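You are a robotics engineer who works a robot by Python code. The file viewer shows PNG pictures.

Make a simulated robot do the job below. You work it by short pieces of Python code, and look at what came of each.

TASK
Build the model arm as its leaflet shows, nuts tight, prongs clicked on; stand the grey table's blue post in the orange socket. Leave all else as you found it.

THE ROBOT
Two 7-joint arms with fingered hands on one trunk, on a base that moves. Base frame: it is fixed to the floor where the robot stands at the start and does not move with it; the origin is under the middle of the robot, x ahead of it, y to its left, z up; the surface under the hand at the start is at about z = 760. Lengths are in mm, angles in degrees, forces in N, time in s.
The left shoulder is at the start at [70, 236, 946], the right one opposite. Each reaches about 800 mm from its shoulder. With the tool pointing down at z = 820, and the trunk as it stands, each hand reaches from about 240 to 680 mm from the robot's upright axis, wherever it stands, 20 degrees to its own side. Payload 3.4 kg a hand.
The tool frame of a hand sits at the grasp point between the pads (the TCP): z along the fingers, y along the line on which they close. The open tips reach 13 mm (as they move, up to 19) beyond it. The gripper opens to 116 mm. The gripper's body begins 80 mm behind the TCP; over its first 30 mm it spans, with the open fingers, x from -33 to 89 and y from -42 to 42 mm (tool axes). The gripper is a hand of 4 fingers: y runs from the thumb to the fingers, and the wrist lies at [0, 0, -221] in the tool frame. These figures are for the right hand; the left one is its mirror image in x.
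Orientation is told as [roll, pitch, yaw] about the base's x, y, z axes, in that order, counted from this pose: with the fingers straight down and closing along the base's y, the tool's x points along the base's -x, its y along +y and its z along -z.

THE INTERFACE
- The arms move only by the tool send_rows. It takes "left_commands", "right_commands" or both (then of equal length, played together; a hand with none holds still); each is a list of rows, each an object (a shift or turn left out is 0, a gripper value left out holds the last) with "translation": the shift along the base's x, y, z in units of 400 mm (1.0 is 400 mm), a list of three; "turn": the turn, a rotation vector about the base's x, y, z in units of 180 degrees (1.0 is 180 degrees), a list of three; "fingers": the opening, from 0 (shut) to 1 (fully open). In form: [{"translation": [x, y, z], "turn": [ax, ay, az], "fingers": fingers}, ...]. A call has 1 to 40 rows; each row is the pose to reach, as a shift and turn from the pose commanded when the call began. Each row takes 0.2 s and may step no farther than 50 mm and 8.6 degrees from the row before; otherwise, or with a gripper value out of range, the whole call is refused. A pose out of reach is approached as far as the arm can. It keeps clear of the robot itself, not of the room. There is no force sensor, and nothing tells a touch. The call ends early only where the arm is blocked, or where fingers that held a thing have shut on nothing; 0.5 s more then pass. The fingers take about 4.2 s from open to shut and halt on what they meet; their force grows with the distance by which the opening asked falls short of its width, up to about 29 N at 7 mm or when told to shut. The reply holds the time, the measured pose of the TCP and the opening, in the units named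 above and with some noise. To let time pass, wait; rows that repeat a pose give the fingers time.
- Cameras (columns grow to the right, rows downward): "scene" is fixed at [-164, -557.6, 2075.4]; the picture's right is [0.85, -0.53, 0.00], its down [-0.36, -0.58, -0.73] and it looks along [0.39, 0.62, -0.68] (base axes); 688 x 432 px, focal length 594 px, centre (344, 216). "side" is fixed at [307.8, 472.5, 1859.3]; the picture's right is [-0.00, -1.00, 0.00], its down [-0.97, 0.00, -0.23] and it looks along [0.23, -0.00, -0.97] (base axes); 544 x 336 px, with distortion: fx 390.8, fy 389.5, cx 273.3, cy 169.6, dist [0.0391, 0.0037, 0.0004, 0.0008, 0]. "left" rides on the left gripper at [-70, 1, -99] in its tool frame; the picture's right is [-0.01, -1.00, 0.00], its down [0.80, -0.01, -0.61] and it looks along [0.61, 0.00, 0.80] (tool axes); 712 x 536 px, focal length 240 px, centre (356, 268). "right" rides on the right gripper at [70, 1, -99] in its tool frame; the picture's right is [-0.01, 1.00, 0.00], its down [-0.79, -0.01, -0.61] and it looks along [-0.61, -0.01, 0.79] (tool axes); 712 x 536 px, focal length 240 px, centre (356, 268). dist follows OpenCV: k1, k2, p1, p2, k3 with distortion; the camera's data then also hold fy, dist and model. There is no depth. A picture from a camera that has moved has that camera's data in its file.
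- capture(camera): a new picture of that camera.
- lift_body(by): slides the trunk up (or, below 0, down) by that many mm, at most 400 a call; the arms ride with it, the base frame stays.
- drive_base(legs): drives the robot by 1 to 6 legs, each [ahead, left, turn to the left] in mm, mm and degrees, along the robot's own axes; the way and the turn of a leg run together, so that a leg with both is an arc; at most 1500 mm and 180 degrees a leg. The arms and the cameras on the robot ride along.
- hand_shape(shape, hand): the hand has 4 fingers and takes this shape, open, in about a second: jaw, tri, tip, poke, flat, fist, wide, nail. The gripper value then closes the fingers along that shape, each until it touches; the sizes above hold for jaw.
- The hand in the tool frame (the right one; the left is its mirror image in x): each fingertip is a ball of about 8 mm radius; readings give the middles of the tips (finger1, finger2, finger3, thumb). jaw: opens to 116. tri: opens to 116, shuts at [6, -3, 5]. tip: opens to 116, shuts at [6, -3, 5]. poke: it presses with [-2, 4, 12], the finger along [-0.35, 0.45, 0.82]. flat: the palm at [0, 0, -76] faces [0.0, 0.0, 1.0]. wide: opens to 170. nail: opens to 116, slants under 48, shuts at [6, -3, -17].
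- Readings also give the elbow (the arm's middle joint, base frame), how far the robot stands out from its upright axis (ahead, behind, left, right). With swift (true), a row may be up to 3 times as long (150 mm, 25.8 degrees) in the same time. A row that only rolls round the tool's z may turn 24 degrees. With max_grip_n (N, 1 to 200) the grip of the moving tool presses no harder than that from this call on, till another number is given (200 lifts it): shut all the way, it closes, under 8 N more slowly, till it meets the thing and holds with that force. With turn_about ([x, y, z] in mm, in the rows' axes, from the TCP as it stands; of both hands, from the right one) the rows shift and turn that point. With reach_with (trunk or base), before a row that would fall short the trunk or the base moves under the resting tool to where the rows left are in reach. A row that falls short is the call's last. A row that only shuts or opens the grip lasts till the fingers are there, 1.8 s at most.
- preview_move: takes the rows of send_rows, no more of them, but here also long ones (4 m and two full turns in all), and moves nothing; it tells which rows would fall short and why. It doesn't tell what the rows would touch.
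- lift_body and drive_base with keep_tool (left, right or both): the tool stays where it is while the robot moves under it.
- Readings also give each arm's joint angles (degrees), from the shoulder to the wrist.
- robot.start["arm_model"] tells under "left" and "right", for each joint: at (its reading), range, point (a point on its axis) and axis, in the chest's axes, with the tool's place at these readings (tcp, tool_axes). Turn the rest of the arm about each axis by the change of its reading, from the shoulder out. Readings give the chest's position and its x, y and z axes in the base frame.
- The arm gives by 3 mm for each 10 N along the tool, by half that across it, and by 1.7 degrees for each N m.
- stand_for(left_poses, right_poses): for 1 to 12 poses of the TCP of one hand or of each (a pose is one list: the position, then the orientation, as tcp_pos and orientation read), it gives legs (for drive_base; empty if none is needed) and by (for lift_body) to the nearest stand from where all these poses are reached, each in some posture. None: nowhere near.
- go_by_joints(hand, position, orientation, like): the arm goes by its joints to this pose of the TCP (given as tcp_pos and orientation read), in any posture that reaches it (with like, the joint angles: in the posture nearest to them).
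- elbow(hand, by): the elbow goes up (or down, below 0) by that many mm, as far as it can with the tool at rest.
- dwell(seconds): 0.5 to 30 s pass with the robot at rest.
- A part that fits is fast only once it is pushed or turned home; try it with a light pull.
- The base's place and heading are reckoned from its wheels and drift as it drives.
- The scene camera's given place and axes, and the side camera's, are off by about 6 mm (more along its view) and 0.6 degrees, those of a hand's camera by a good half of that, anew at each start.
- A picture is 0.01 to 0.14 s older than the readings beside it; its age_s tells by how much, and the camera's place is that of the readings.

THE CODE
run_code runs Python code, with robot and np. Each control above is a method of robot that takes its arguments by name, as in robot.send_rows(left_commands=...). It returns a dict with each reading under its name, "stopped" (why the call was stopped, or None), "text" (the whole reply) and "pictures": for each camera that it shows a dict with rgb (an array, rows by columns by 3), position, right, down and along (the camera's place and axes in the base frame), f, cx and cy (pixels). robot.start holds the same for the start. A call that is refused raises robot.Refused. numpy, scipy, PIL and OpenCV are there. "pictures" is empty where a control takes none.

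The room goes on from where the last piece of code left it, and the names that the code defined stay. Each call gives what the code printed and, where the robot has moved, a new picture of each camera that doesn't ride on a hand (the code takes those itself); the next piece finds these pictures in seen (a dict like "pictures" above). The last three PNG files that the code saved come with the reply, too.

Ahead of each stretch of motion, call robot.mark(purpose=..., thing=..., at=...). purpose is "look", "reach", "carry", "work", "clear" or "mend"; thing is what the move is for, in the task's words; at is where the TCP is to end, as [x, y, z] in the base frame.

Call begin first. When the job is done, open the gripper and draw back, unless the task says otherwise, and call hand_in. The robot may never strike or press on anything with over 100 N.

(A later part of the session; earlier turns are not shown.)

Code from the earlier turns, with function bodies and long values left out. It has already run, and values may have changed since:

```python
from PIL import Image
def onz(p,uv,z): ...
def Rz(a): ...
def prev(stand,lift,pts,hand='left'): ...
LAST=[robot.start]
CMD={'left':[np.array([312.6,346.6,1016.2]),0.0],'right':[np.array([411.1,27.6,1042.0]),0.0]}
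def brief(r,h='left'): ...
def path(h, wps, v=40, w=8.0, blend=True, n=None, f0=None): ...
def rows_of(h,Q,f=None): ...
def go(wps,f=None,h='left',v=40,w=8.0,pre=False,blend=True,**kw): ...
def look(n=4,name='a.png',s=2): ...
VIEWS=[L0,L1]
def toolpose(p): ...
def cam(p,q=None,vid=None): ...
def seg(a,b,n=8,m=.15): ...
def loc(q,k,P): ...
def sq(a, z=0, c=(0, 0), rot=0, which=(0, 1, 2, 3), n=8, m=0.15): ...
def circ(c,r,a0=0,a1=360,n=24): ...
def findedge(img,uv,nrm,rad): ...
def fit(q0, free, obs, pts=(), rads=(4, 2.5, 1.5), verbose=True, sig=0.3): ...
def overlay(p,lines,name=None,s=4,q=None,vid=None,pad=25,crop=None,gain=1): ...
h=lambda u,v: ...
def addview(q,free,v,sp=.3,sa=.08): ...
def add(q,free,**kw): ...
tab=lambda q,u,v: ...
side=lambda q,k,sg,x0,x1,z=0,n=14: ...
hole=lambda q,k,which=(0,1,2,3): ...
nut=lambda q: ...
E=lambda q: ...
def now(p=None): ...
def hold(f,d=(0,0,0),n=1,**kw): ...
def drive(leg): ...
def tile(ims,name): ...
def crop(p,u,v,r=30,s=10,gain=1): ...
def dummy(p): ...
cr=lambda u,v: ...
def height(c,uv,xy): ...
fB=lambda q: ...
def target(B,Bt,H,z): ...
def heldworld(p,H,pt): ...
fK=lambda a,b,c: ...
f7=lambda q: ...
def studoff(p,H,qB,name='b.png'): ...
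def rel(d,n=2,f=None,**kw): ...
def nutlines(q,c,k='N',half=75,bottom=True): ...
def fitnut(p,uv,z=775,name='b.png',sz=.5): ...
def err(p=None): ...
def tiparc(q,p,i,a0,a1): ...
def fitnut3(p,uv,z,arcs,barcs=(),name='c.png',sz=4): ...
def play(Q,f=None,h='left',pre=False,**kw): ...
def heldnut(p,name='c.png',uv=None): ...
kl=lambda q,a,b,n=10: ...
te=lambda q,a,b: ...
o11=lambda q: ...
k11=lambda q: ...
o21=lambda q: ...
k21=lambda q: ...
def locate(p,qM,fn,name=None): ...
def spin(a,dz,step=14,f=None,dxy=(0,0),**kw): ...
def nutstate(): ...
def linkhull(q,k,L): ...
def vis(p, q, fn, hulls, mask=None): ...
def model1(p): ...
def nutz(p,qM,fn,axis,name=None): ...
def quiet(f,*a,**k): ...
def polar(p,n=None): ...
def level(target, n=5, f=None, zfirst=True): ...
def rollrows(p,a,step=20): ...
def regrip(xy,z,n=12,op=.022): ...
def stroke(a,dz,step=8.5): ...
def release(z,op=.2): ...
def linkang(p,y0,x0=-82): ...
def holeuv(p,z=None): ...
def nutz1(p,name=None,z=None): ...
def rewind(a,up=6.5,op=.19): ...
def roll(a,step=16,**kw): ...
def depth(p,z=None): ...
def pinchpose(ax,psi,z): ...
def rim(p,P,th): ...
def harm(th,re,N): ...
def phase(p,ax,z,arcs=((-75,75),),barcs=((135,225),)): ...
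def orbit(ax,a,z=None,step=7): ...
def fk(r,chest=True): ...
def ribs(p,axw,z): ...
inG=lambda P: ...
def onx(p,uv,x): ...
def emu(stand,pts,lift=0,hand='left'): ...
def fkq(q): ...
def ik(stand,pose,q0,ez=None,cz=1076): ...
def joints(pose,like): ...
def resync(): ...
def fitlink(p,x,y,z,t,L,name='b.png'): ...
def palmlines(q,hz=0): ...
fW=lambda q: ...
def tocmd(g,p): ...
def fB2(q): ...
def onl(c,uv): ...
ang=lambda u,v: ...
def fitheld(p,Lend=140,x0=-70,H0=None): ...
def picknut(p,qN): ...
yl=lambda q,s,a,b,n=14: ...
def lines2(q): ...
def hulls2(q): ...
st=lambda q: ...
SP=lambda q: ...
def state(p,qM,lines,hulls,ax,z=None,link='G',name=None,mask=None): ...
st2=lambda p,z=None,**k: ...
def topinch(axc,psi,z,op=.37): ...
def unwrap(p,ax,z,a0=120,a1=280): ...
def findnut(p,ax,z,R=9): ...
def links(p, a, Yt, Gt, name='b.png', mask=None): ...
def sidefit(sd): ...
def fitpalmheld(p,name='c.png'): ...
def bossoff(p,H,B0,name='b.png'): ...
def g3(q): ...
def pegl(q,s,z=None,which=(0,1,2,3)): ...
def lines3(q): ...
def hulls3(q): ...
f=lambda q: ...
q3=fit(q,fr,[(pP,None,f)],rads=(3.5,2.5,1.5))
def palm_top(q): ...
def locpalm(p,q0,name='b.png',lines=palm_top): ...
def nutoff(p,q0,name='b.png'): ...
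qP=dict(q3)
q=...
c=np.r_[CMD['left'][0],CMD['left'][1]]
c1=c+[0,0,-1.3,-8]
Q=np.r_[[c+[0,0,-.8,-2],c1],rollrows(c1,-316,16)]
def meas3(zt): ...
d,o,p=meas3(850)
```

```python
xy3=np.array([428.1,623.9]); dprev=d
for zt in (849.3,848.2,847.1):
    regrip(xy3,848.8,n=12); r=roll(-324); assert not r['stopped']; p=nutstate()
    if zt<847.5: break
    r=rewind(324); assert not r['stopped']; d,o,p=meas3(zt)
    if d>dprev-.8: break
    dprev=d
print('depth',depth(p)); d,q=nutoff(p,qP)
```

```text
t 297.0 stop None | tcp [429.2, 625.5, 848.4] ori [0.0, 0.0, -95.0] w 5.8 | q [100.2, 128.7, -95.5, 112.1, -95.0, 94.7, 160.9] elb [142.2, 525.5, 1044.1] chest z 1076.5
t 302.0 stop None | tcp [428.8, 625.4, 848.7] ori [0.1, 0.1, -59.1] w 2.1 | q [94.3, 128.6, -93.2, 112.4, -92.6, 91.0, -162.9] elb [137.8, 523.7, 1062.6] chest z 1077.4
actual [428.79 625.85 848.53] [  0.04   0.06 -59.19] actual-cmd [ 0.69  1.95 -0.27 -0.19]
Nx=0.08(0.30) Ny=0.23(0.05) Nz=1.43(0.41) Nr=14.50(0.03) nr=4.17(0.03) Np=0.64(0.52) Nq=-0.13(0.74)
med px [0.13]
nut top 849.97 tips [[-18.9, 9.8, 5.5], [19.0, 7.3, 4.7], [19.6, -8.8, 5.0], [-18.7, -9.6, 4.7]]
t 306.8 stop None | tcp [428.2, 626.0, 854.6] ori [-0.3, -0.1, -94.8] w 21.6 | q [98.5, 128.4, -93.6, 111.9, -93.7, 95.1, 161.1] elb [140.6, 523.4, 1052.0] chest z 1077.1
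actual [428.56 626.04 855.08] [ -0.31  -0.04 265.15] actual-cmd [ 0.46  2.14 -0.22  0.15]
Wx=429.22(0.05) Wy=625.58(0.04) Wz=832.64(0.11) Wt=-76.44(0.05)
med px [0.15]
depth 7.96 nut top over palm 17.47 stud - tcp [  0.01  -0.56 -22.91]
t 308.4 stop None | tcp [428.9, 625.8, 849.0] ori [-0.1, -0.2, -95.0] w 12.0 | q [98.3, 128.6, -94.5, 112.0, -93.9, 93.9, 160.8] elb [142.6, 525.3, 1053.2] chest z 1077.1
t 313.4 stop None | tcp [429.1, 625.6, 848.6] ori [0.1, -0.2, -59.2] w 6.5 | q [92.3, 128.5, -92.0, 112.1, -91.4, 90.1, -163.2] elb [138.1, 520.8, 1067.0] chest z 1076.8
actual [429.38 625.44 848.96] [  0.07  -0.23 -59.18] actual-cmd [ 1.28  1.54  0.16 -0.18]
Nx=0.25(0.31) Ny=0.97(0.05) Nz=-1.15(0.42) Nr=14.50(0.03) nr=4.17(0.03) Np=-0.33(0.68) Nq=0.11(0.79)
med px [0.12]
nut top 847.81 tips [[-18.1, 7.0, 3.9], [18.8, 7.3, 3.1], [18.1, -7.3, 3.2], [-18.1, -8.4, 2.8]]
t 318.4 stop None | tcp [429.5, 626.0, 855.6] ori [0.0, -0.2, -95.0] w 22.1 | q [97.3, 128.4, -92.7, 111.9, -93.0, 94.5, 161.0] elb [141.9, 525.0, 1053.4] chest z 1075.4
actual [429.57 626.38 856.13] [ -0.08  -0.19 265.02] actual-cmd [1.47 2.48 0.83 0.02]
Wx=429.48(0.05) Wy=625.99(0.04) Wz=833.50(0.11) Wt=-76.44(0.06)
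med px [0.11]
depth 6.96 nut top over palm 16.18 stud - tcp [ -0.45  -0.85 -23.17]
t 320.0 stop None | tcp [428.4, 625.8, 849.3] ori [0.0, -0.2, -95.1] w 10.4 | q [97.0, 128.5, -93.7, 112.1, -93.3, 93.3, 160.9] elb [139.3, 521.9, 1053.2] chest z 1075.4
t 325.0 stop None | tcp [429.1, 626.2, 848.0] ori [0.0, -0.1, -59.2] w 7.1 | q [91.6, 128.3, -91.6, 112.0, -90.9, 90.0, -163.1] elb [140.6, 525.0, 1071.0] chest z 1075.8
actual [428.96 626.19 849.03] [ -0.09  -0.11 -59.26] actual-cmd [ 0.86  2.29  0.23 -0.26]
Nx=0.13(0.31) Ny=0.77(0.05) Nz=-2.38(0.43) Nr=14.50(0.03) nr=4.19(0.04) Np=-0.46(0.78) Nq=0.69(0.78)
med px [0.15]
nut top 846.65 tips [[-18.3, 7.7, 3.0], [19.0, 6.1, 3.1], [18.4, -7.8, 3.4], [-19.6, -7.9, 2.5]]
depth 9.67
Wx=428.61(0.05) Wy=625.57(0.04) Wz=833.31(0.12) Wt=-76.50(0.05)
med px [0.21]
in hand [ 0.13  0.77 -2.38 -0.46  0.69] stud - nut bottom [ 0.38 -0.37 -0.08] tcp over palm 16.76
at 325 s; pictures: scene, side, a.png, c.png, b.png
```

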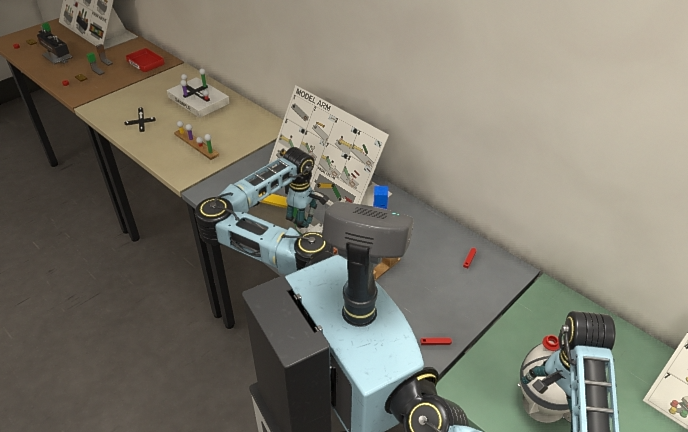

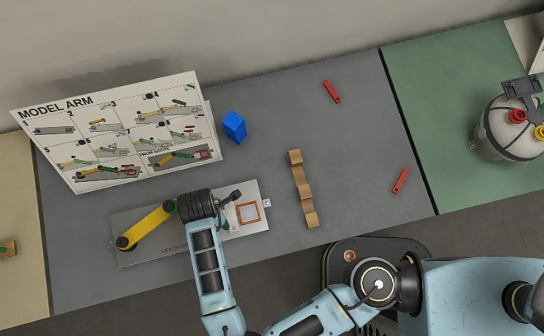

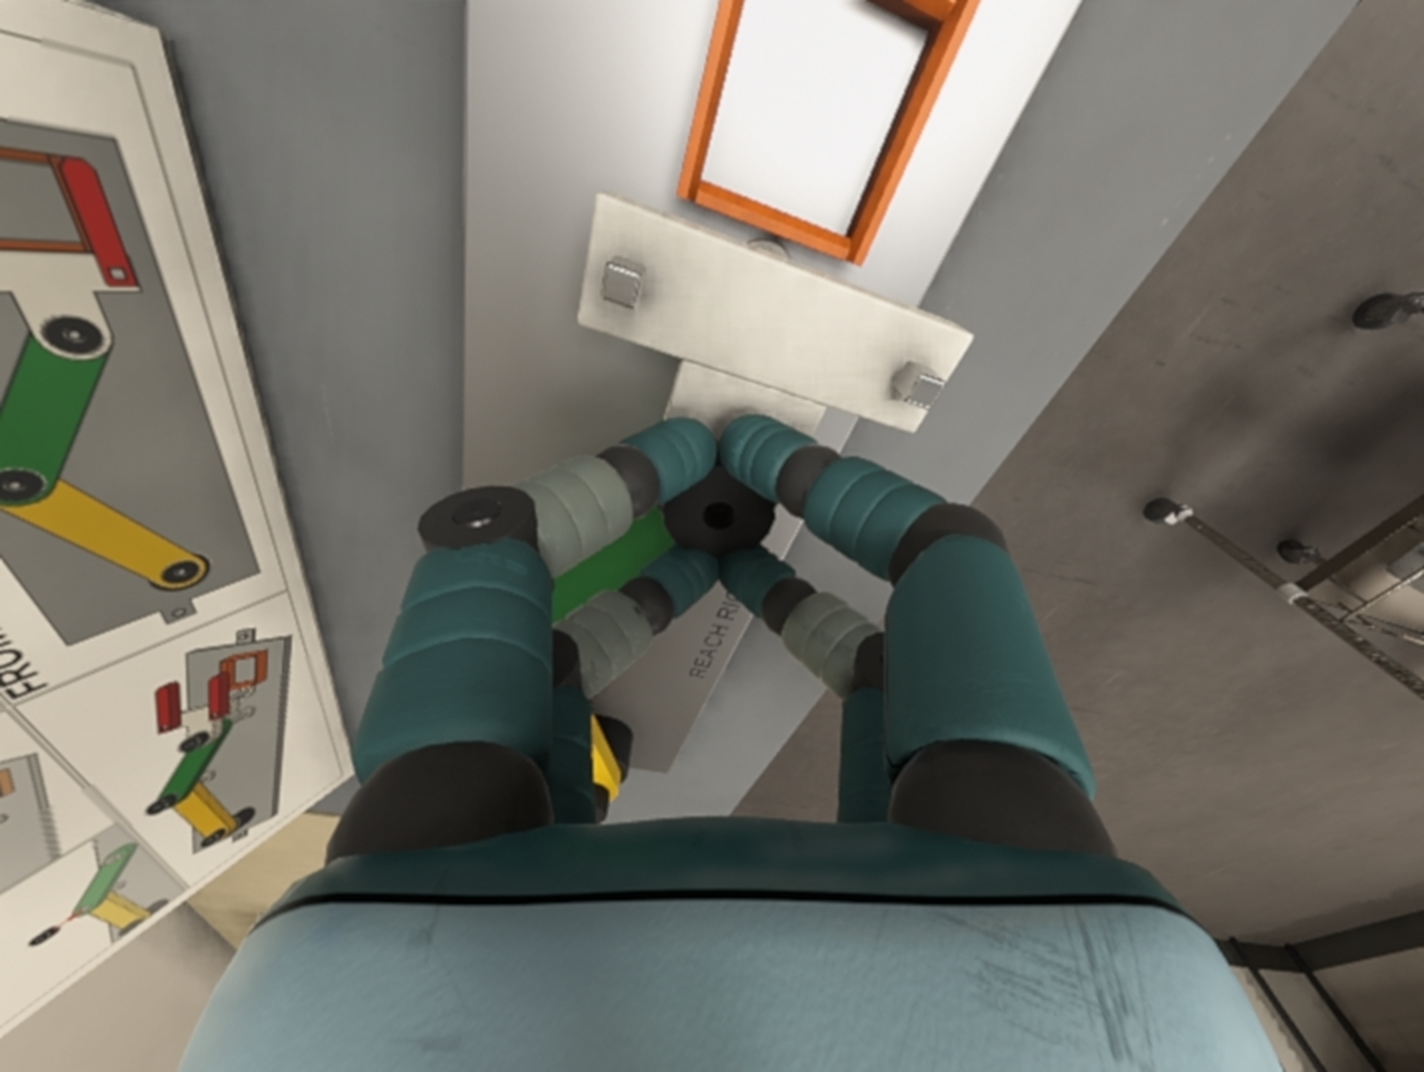

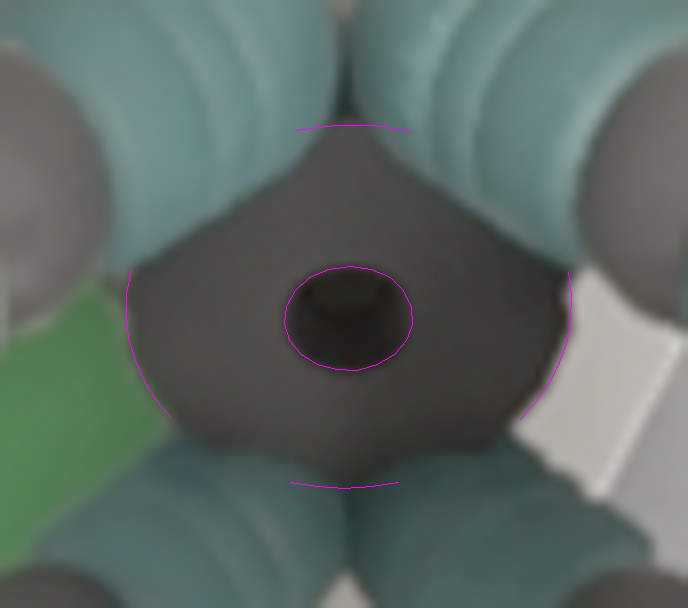

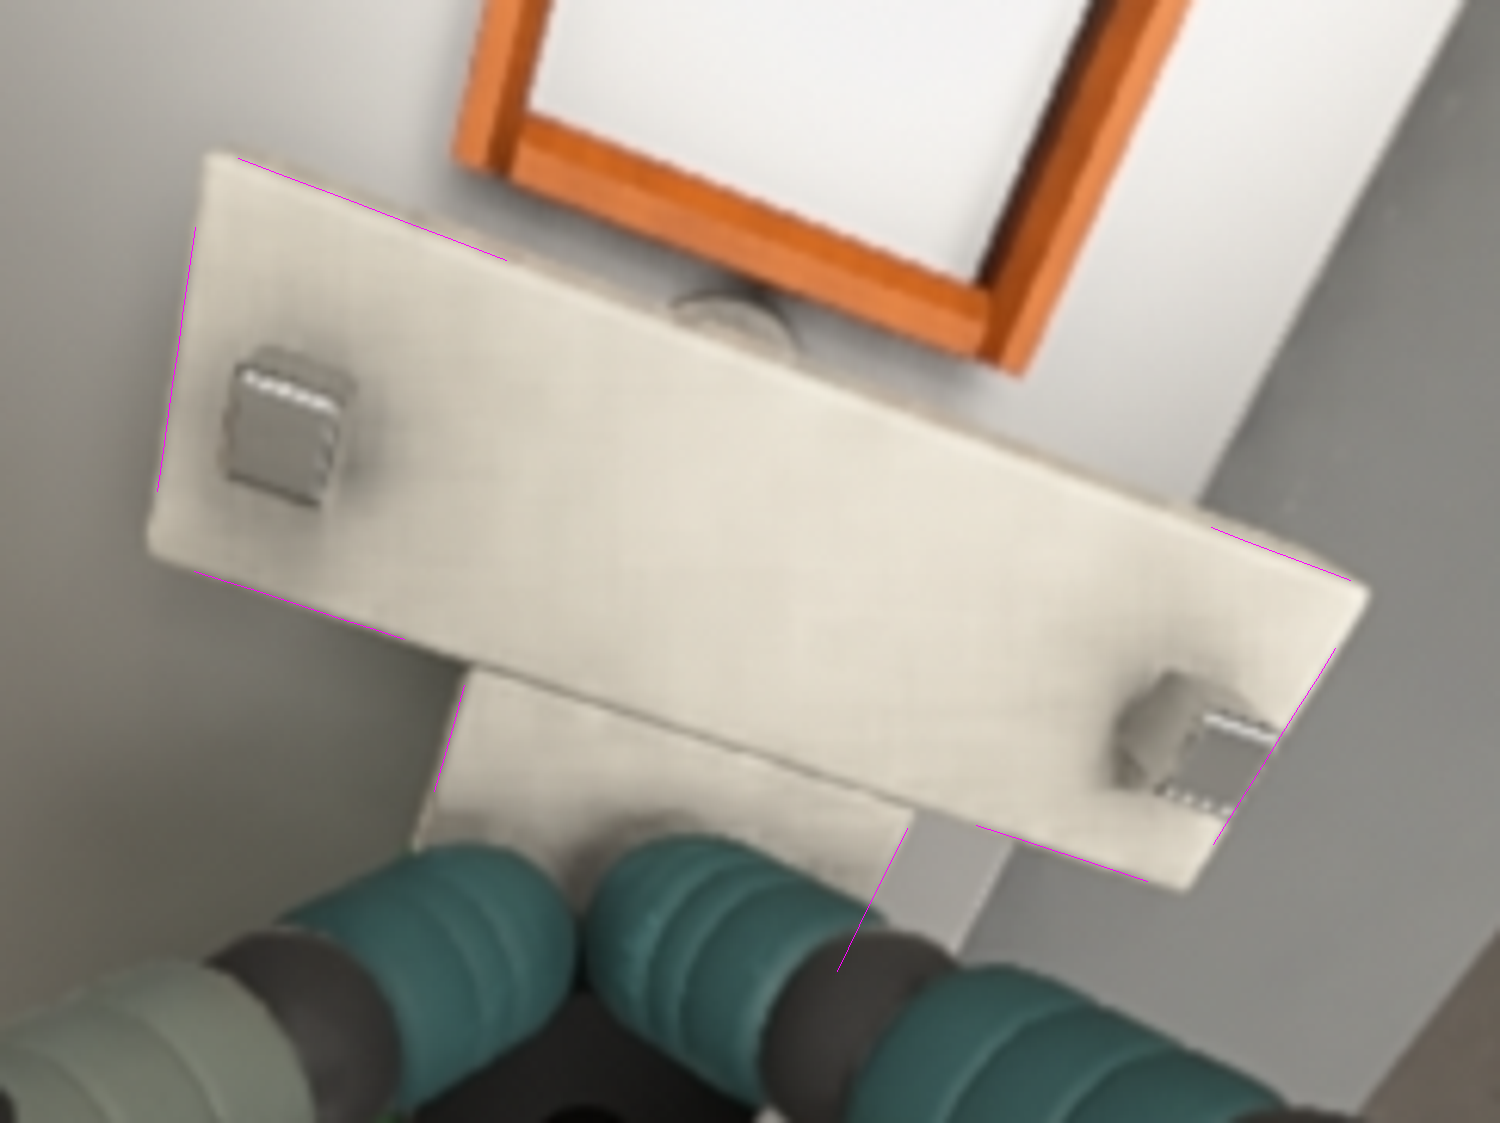

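```python
r=rewind(324); assert not r['stopped']; d,o,p=meas3(847.2)
```

```text
t 329.9 stop None | tcp [429.5, 625.3, 855.5] ori [-0.3, -0.1, -94.9] w 21.7 | q [96.5, 128.2, -92.7, 112.0, -92.9, 94.0, 161.3] elb [143.6, 523.7, 1058.9] chest z 1075.9
actual [429.03 625.4  855.4 ] [ -0.38  -0.09 265.17] actual-cmd [0.93 1.5  0.1  0.17]
Wx=428.46(0.05) Wy=625.36(0.04) Wz=832.52(0.11) Wt=-76.44(0.05)
med px [0.16]
depth 5.29 nut top over palm 15.09 stud - tcp [ -0.39  -0.22 -22.78]
at 330 s; pictures: scene, side, c.png
```

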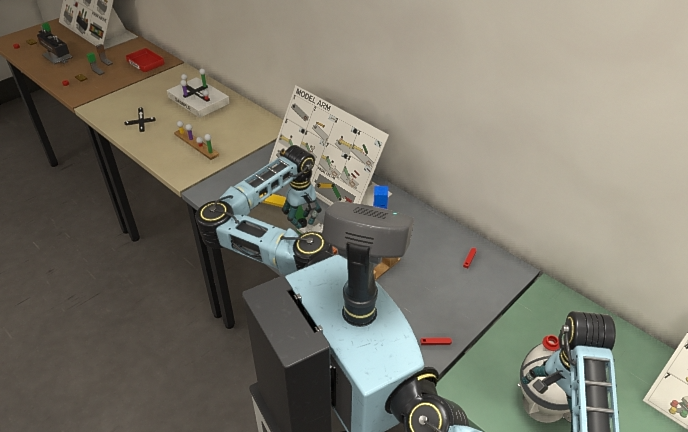

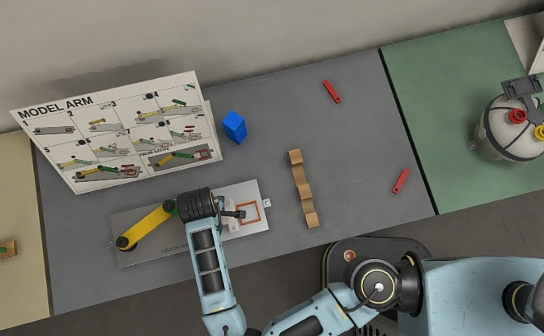

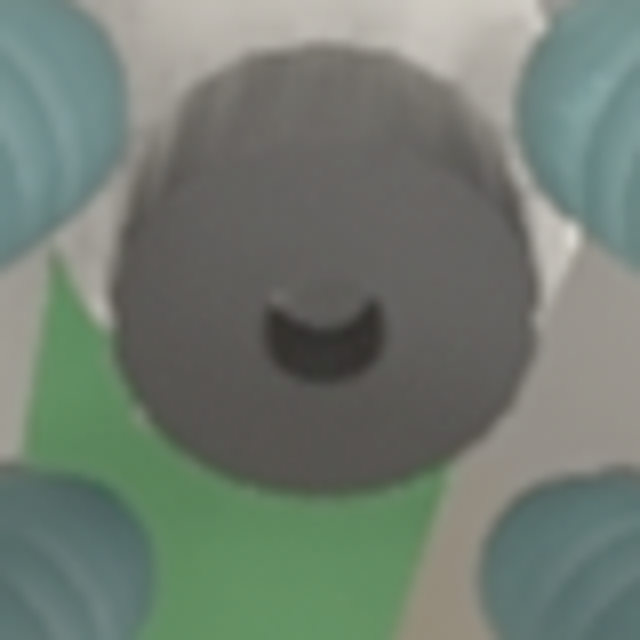

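```python
def asym(r):
    T=np.array(r['left_fingertips']); return round(float((T[0,1]-T[1,1]-T[2,1]+T[3,1])/2),1)
regrip(xy3,847.7,n=12); r=roll(-235); print(asym(r),r['left_fingertips'])
if asym(r)<3 and not r['stopped']:
    r=roll(-45); print(asym(r),r['left_fingertips'])
p=nutstate(); d,q=nutoff(p,dict(qP),None) if False else (0,0)
```

```text
t 332.1 stop None | tcp [429.2, 625.7, 847.0] ori [-0.2, 0.0, -95.0] w 9.2 | q [96.3, 128.3, -93.9, 112.0, -93.3, 92.6, 161.1] elb [142.3, 524.6, 1056.4] chest z 1075.9
t 336.2 stop None | tcp [427.6, 625.8, 849.4] ori [0.1, -0.2, 30.3] w 0.7 | q [92.3, 128.6, -92.0, 112.3, -91.5, 90.3, -73.6] elb [141.3, 524.2, 1069.2] chest z 1076.6
15.7 [[-18.9, 11.9, 5.3], [18.7, -4.4, -1.1], [19.1, -12.8, 5.7], [-19.4, 2.2, -1.6]]
actual [427.62 625.8  849.77] [ 0.12 -0.21 30.17] actual-cmd [-0.48  1.9   2.07  0.17]
Nx=-0.60(0.43) Ny=0.18(0.06) Nz=-2.81(0.60) Nr=14.50(0.03) nr=4.17(0.04) Np=-2.31(0.81) Nq=-3.34(0.89)
med px [0.24]
nut top 846.96 tips [[-18.9, 11.9, 5.3], [18.7, -4.4, -1.1], [19.1, -12.8, 5.7], [-19.4, 2.2, -1.6]]
at 336 s; pictures: scene, side, a.png, c.png
```

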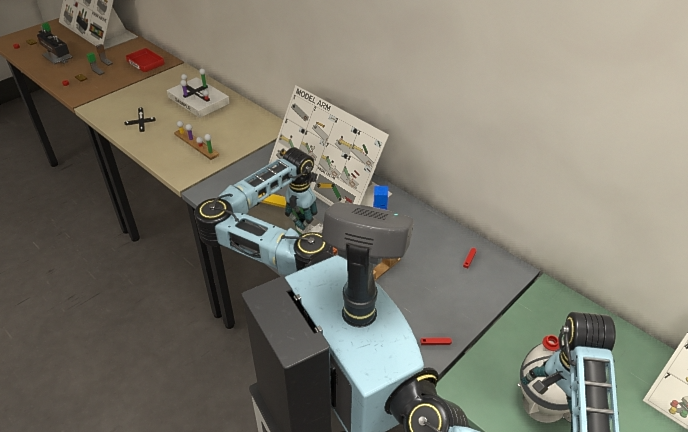

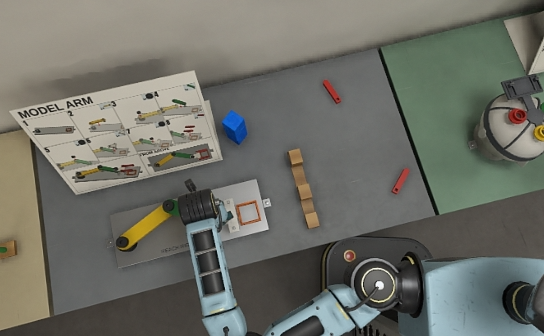

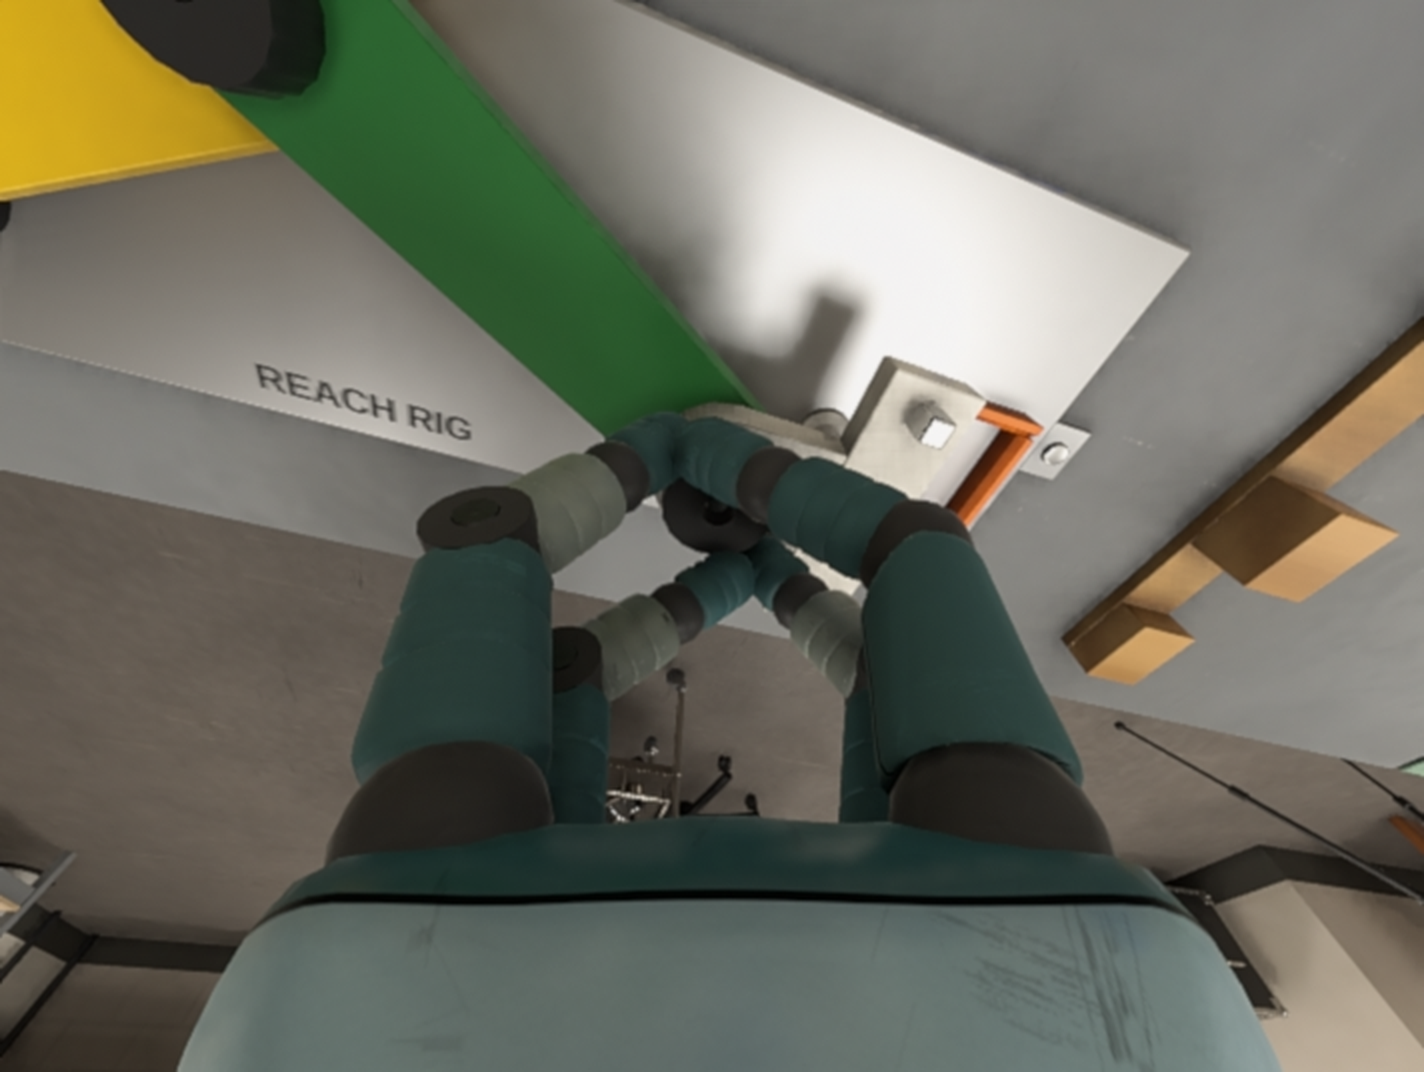

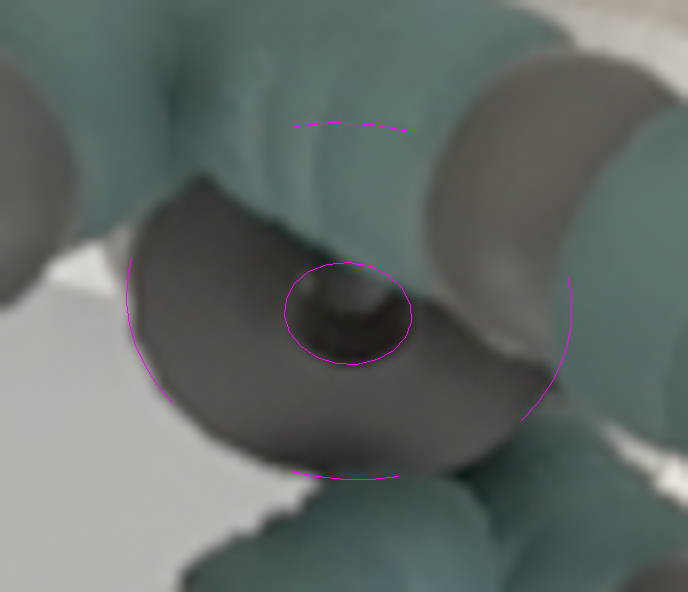

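```python
axc=xy3.copy(); r=topinch(axc,262,856.5); e=err(); p=look(name='a.png'); P3=[p]
q=locpalm(p,qP,None,lambda q:palm_top(q)[:2]+palm_top(q)[3:5]+palm_top(q)[6:]); zt=q['Wz']+14.2
a=findnut(p,[429,625.5],zt); phase(p,a,zt,arcs=((140,220),),barcs=((140,220),)); print(ribs(p,a,zt))
Image.fromarray(unwrap(p,a,zt,180,340)).save('b.png')
```

```text
t 340.8 stop None | tcp [431.6, 643.3, 855.1] ori [-0.2, -0.2, -98.3] w 43.5 | q [94.7, 126.2, -91.9, 107.2, -91.9, 92.9, 155.1] elb [151.2, 528.0, 1064.3] chest z 1076.3
actual [431.73 643.26 855.69] [ -0.24  -0.35 261.79] actual-cmd [ 0.98  0.55 -0.81 -0.21]
Wx=428.97(0.05) Wy=625.01(0.03) Wz=832.74(0.11) Wt=-76.94(0.05)
med px [0.21]
nut [428.75 625.09 846.92] in tool [-18.3  -0.4   9.5] phase, amp, rms [(11.1, 0.18, 0.223), (9.8, 0.14, 0.047)]
(18.1, 0.059, 0.025)
at 341 s; pictures: scene, side, a.png, b.png
```

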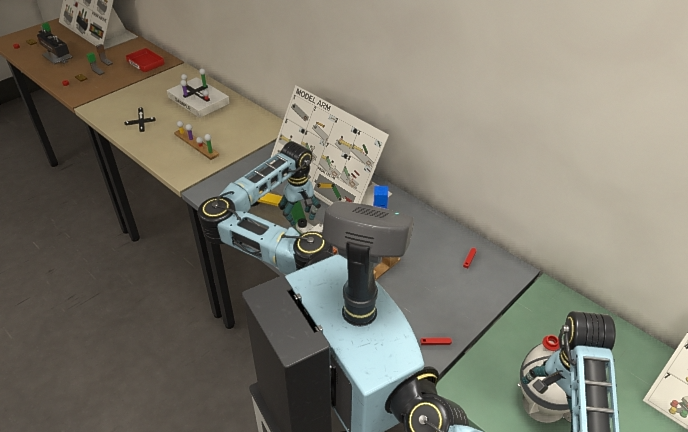

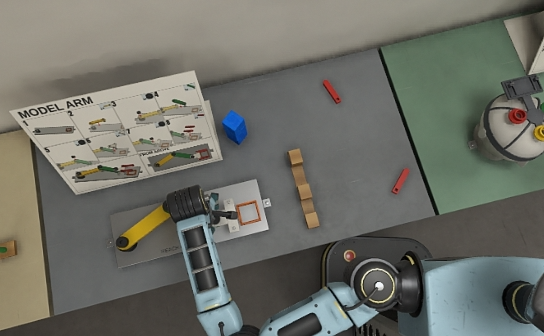

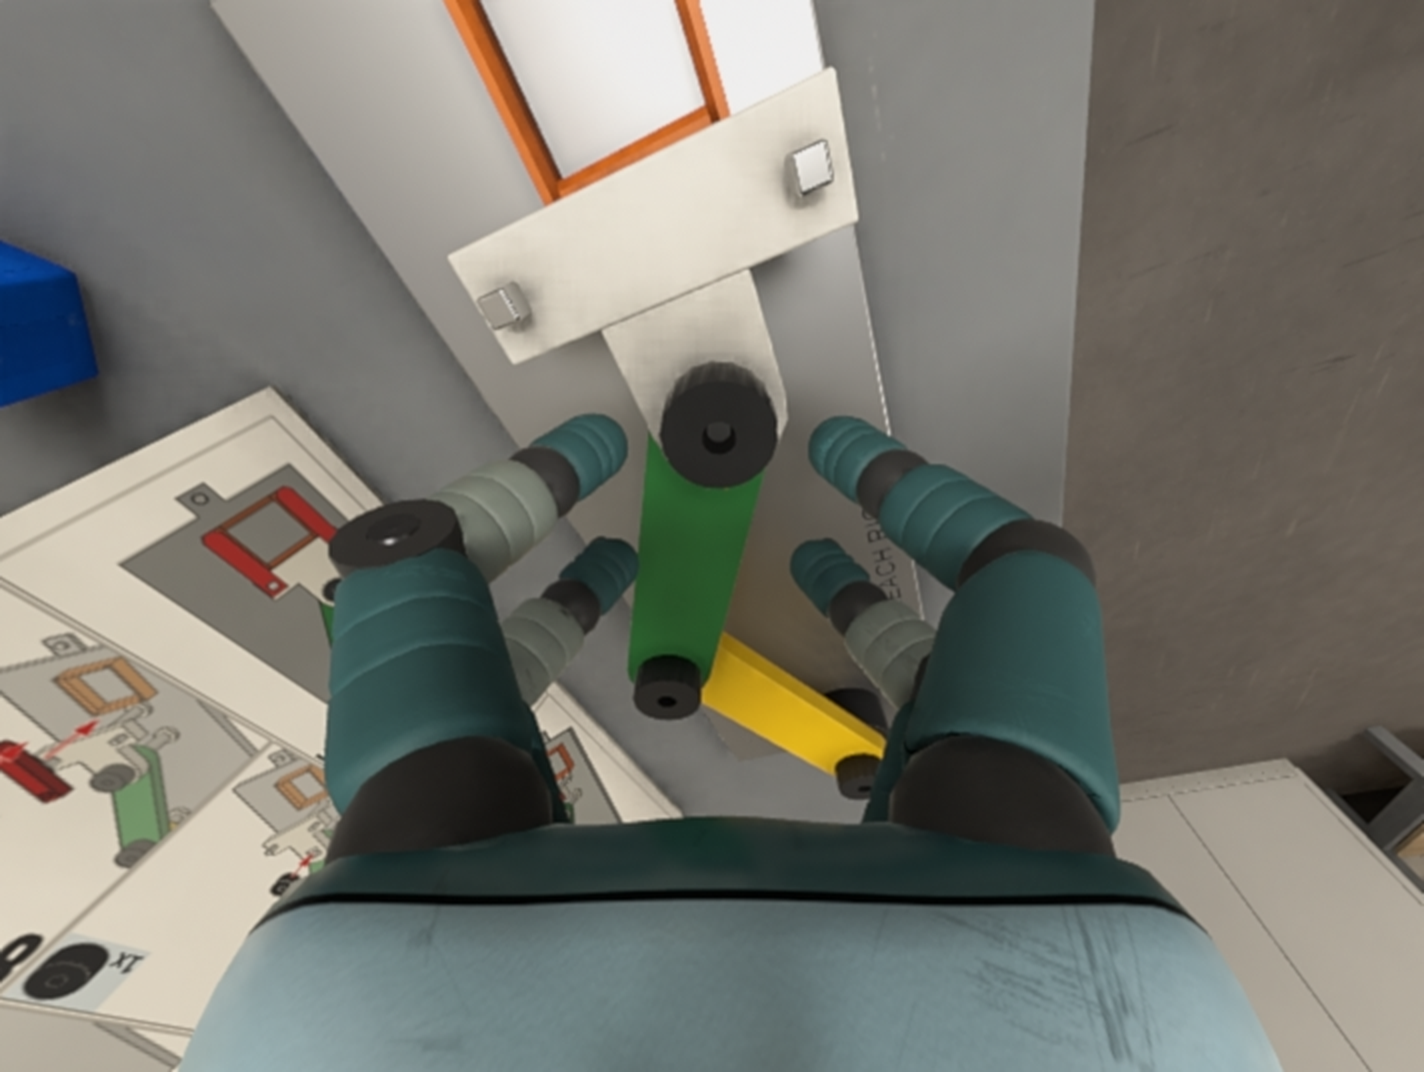

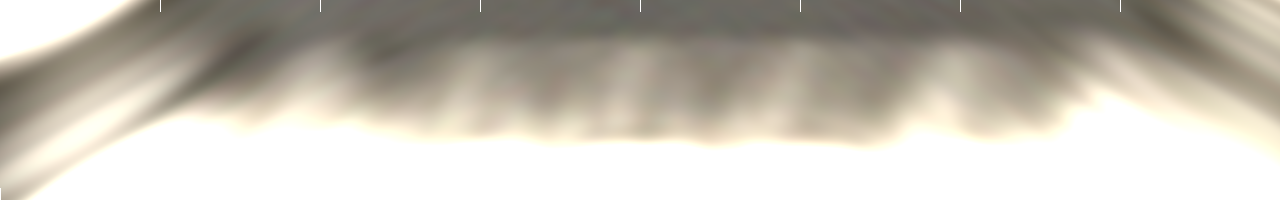

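```python
pl=lambda q:palm_top(q)[:2]+palm_top(q)[3:5]+palm_top(q)[6:]
def chk3():
    e=err(); p=look(name='a.png'); P3.append(p); q=quiet(locpalm,p,dict(qP,Wt=-77,Wx=429),None,pl); zt=q['Wz']+14.2
    a=findnut(p,[429,625.5],zt); o=phase(p,a,zt,arcs=((140,220),),barcs=((140,220),)); print('ribs',ribs(p,a,zt),'palm',round(q['Wt'],2)); return unwrap(p,a,zt,180,340)
axc=xy3+[-.3,-1.3]; g=pinchpose(axc,262,849.3); g0=np.r_[CMD['left'][0],262]
robot.mark(purpose="work",thing="nut 3 (tighten)",at=[432,643,849])
play([(g+g0)/2,g,g],f=[.37,.33,0],max_grip_n=200); U=[chk3()]
r=orbit(axc,-12,step=4); print(r['left_fingertips']); U.append(chk3()); Image.fromarray(np.concatenate(U)).save('b.png')
```

```text
t 344.3 stop None | tcp [430.8, 641.7, 848.5] ori [-0.1, -0.1, -98.2] w 16.3 | q [94.4, 126.6, -93.1, 107.7, -92.2, 91.3, 155.3] elb [149.5, 527.3, 1063.8] chest z 1076.3
actual [431.28 641.89 849.05] [ -0.04  -0.16 261.68] actual-cmd [ 0.84  0.48 -0.25 -0.32]
nut [429.59 625.09 847.67] in tool [-17.1   0.3   2. ] phase, amp, rms [(11.2, 0.134, 0.194), (9.2, 0.143, 0.046)]
ribs (18.1, 0.053, 0.028) palm -77.07
t 345.4 stop None | tcp [434.2, 641.6, 847.7] ori [0.1, -0.2, -109.5] w 16.3 | q [94.8, 126.0, -93.2, 107.4, -92.3, 91.5, 144.3] elb [149.4, 531.4, 1066.9] chest z 1075.8
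[[-18.7, 18.9, 3.9], [18.5, 5.0, 4.0], [19.4, -4.1, 4.4], [-18.2, -19.5, 2.9]]
actual [434.78 641.27 847.64] [  0.    -0.26 250.49] actual-cmd [ 0.48  0.82 -1.66  0.49]
nut [429.22 623.42 847.58] in tool [-18.6   0.1   0.1] phase, amp, rms [(9.4, 0.238, 0.261), (8.5, 0.136, 0.037)]
ribs (16.3, 0.05, 0.034) palm -76.71
at 345 s; pictures: scene, side, a.png, b.png
```

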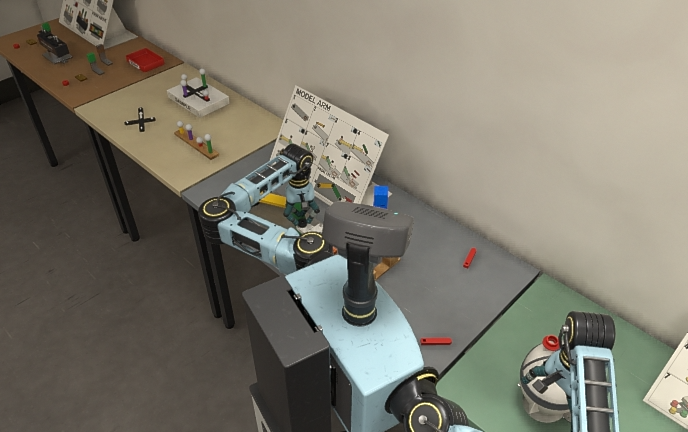

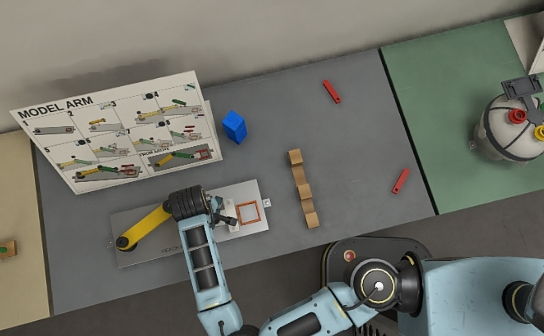

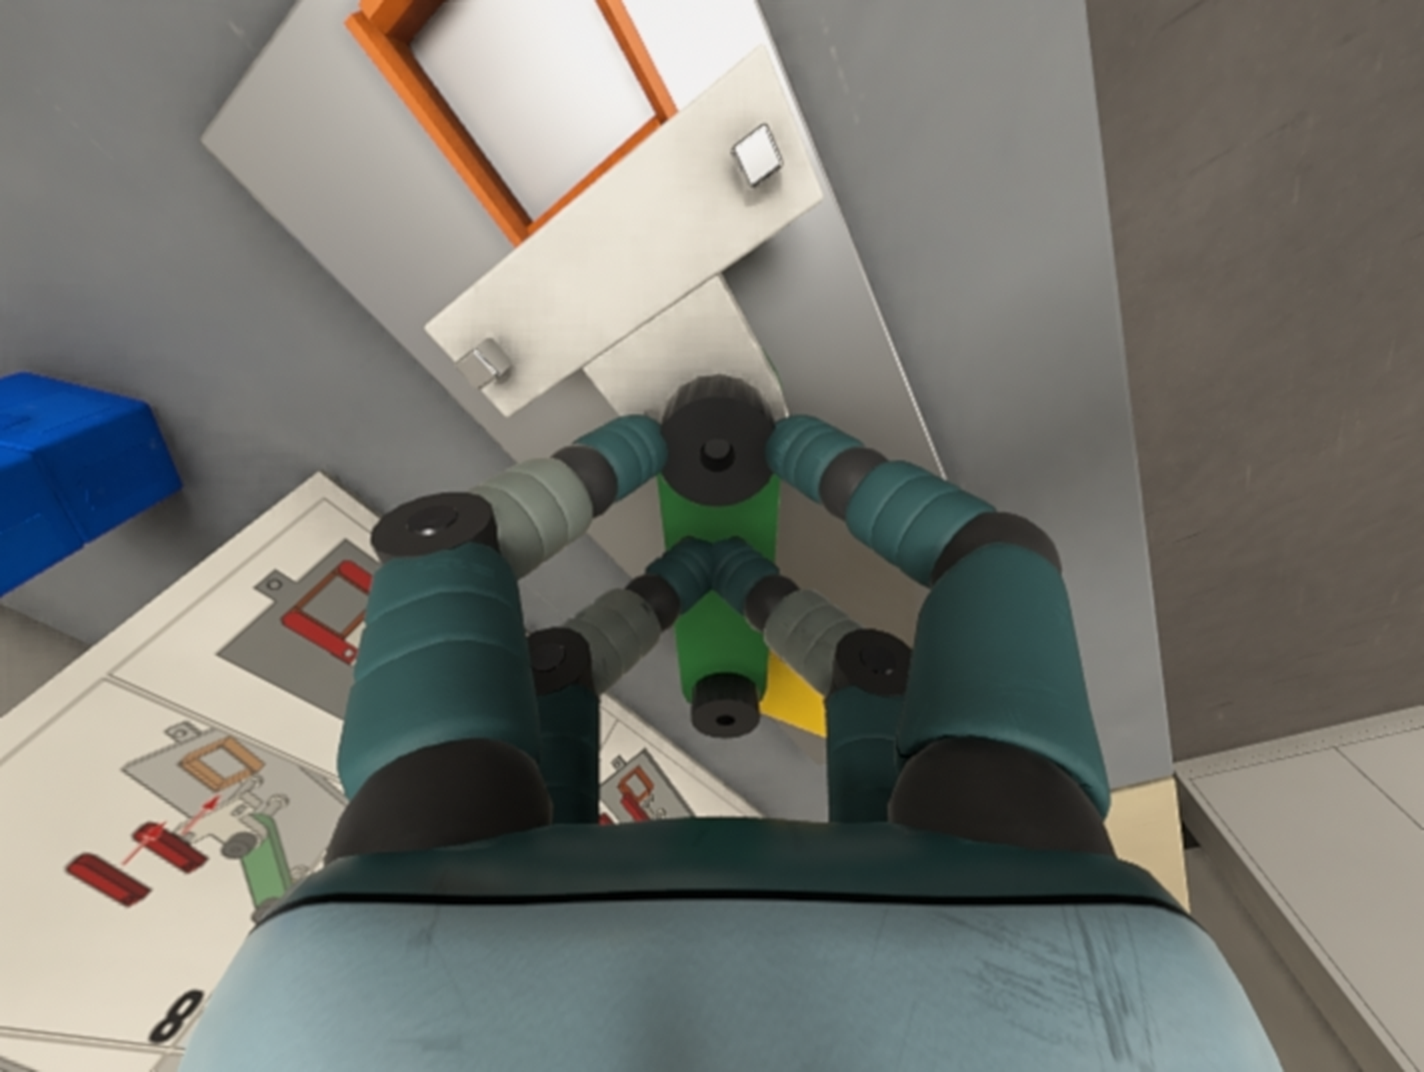

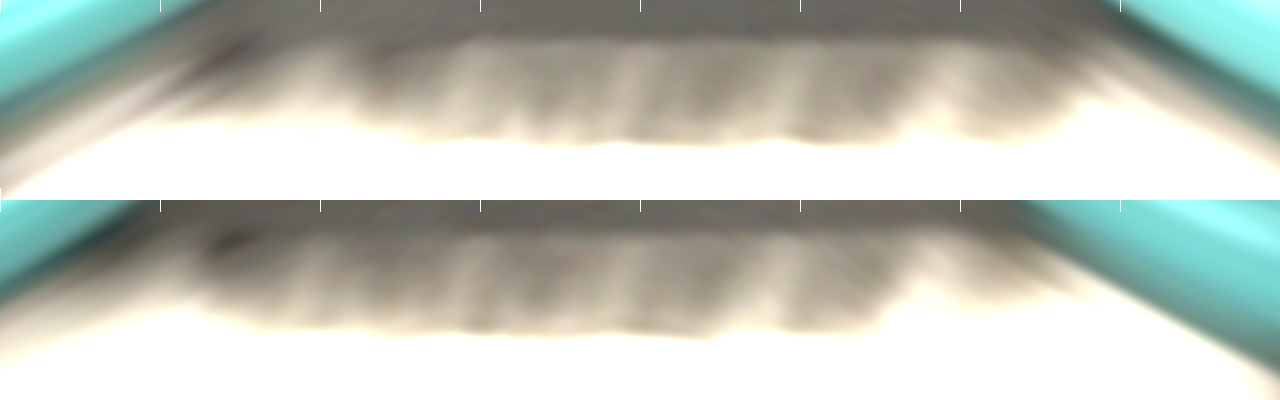

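```python
V3=[p for p in VIEWS[-30:] if abs(p['cmd'][1]-250)<.1 and p['cmd'][0][2]>860][0]
V4=[p for p in VIEWS[-30:] if abs(p['cmd'][1]+59)<.1][-1]
def inpalm(p,q,uv,z):
    return (Rz(q['Wt']).T@(onz(cam(p),h(*uv),q['Wz']+z)-[q['Wx'],q['Wy'],q['Wz']])).round(1)
qa=quiet(locpalm,V3,q3,None); qb=quiet(locpalm,V4,qP,None); qc=locpalm(P3[-1],dict(qP,Wt=-77,Wx=429,Wy=623.6),'c.png',pl)
for z in (-48,-50,-52): print(z,'A',inpalm(V3,qa,(553,309),z),inpalm(V3,qa,(688,200),z),inpalm(V3,qa,(404,127),z),'B',inpalm(V4,qb,(676,196),z),inpalm(V4,qb,(862,266),z),'C',inpalm(P3[-1],qc,(345,21),z))
print('floor',inpalm(V3,qa,(455,138),-64.5),inpalm(V3,qa,(559,19),-64.5),inpalm(V4,qb,(929,33),-64.5),inpalm(P3[-1],qc,(411,43),-64.5))
tile([crop(V3,272,78,80,7,1.2)],'b.png')
```

```text
Wx=428.18(0.06) Wy=623.82(0.04) Wz=833.49(0.12) Wt=-76.71(0.06)
med px [0.32]
-48 A [ 58.6  29.6 -48. ] [ 58.5 -26.9 -48. ] [116.4  30.9 -48. ] B [ 58.4  31.2 -48. ] [ 59.  -26.8 -48. ] C [115.4  32.  -48. ]
-50 A [ 58.6  30.4 -50. ] [ 58.5 -26.8 -50. ] [117.   31.6 -50. ] B [ 58.3  31.3 -50. ] [ 58.9 -27.4 -50. ] C [116.3  32.7 -50. ]
-52 A [ 58.5  31.1 -52. ] [ 58.4 -26.7 -52. ] [117.6  32.4 -52. ] B [ 58.1  31.4 -52. ] [ 58.8 -28.1 -52. ] C [117.1  33.4 -52. ]
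floor [111.2  26.1 -64.5] [112.2 -19.4 -64.5] [111.8 -22.2 -64.5] [110.8  26.9 -64.5]
at 345 s; pictures: c.png, b.png
```

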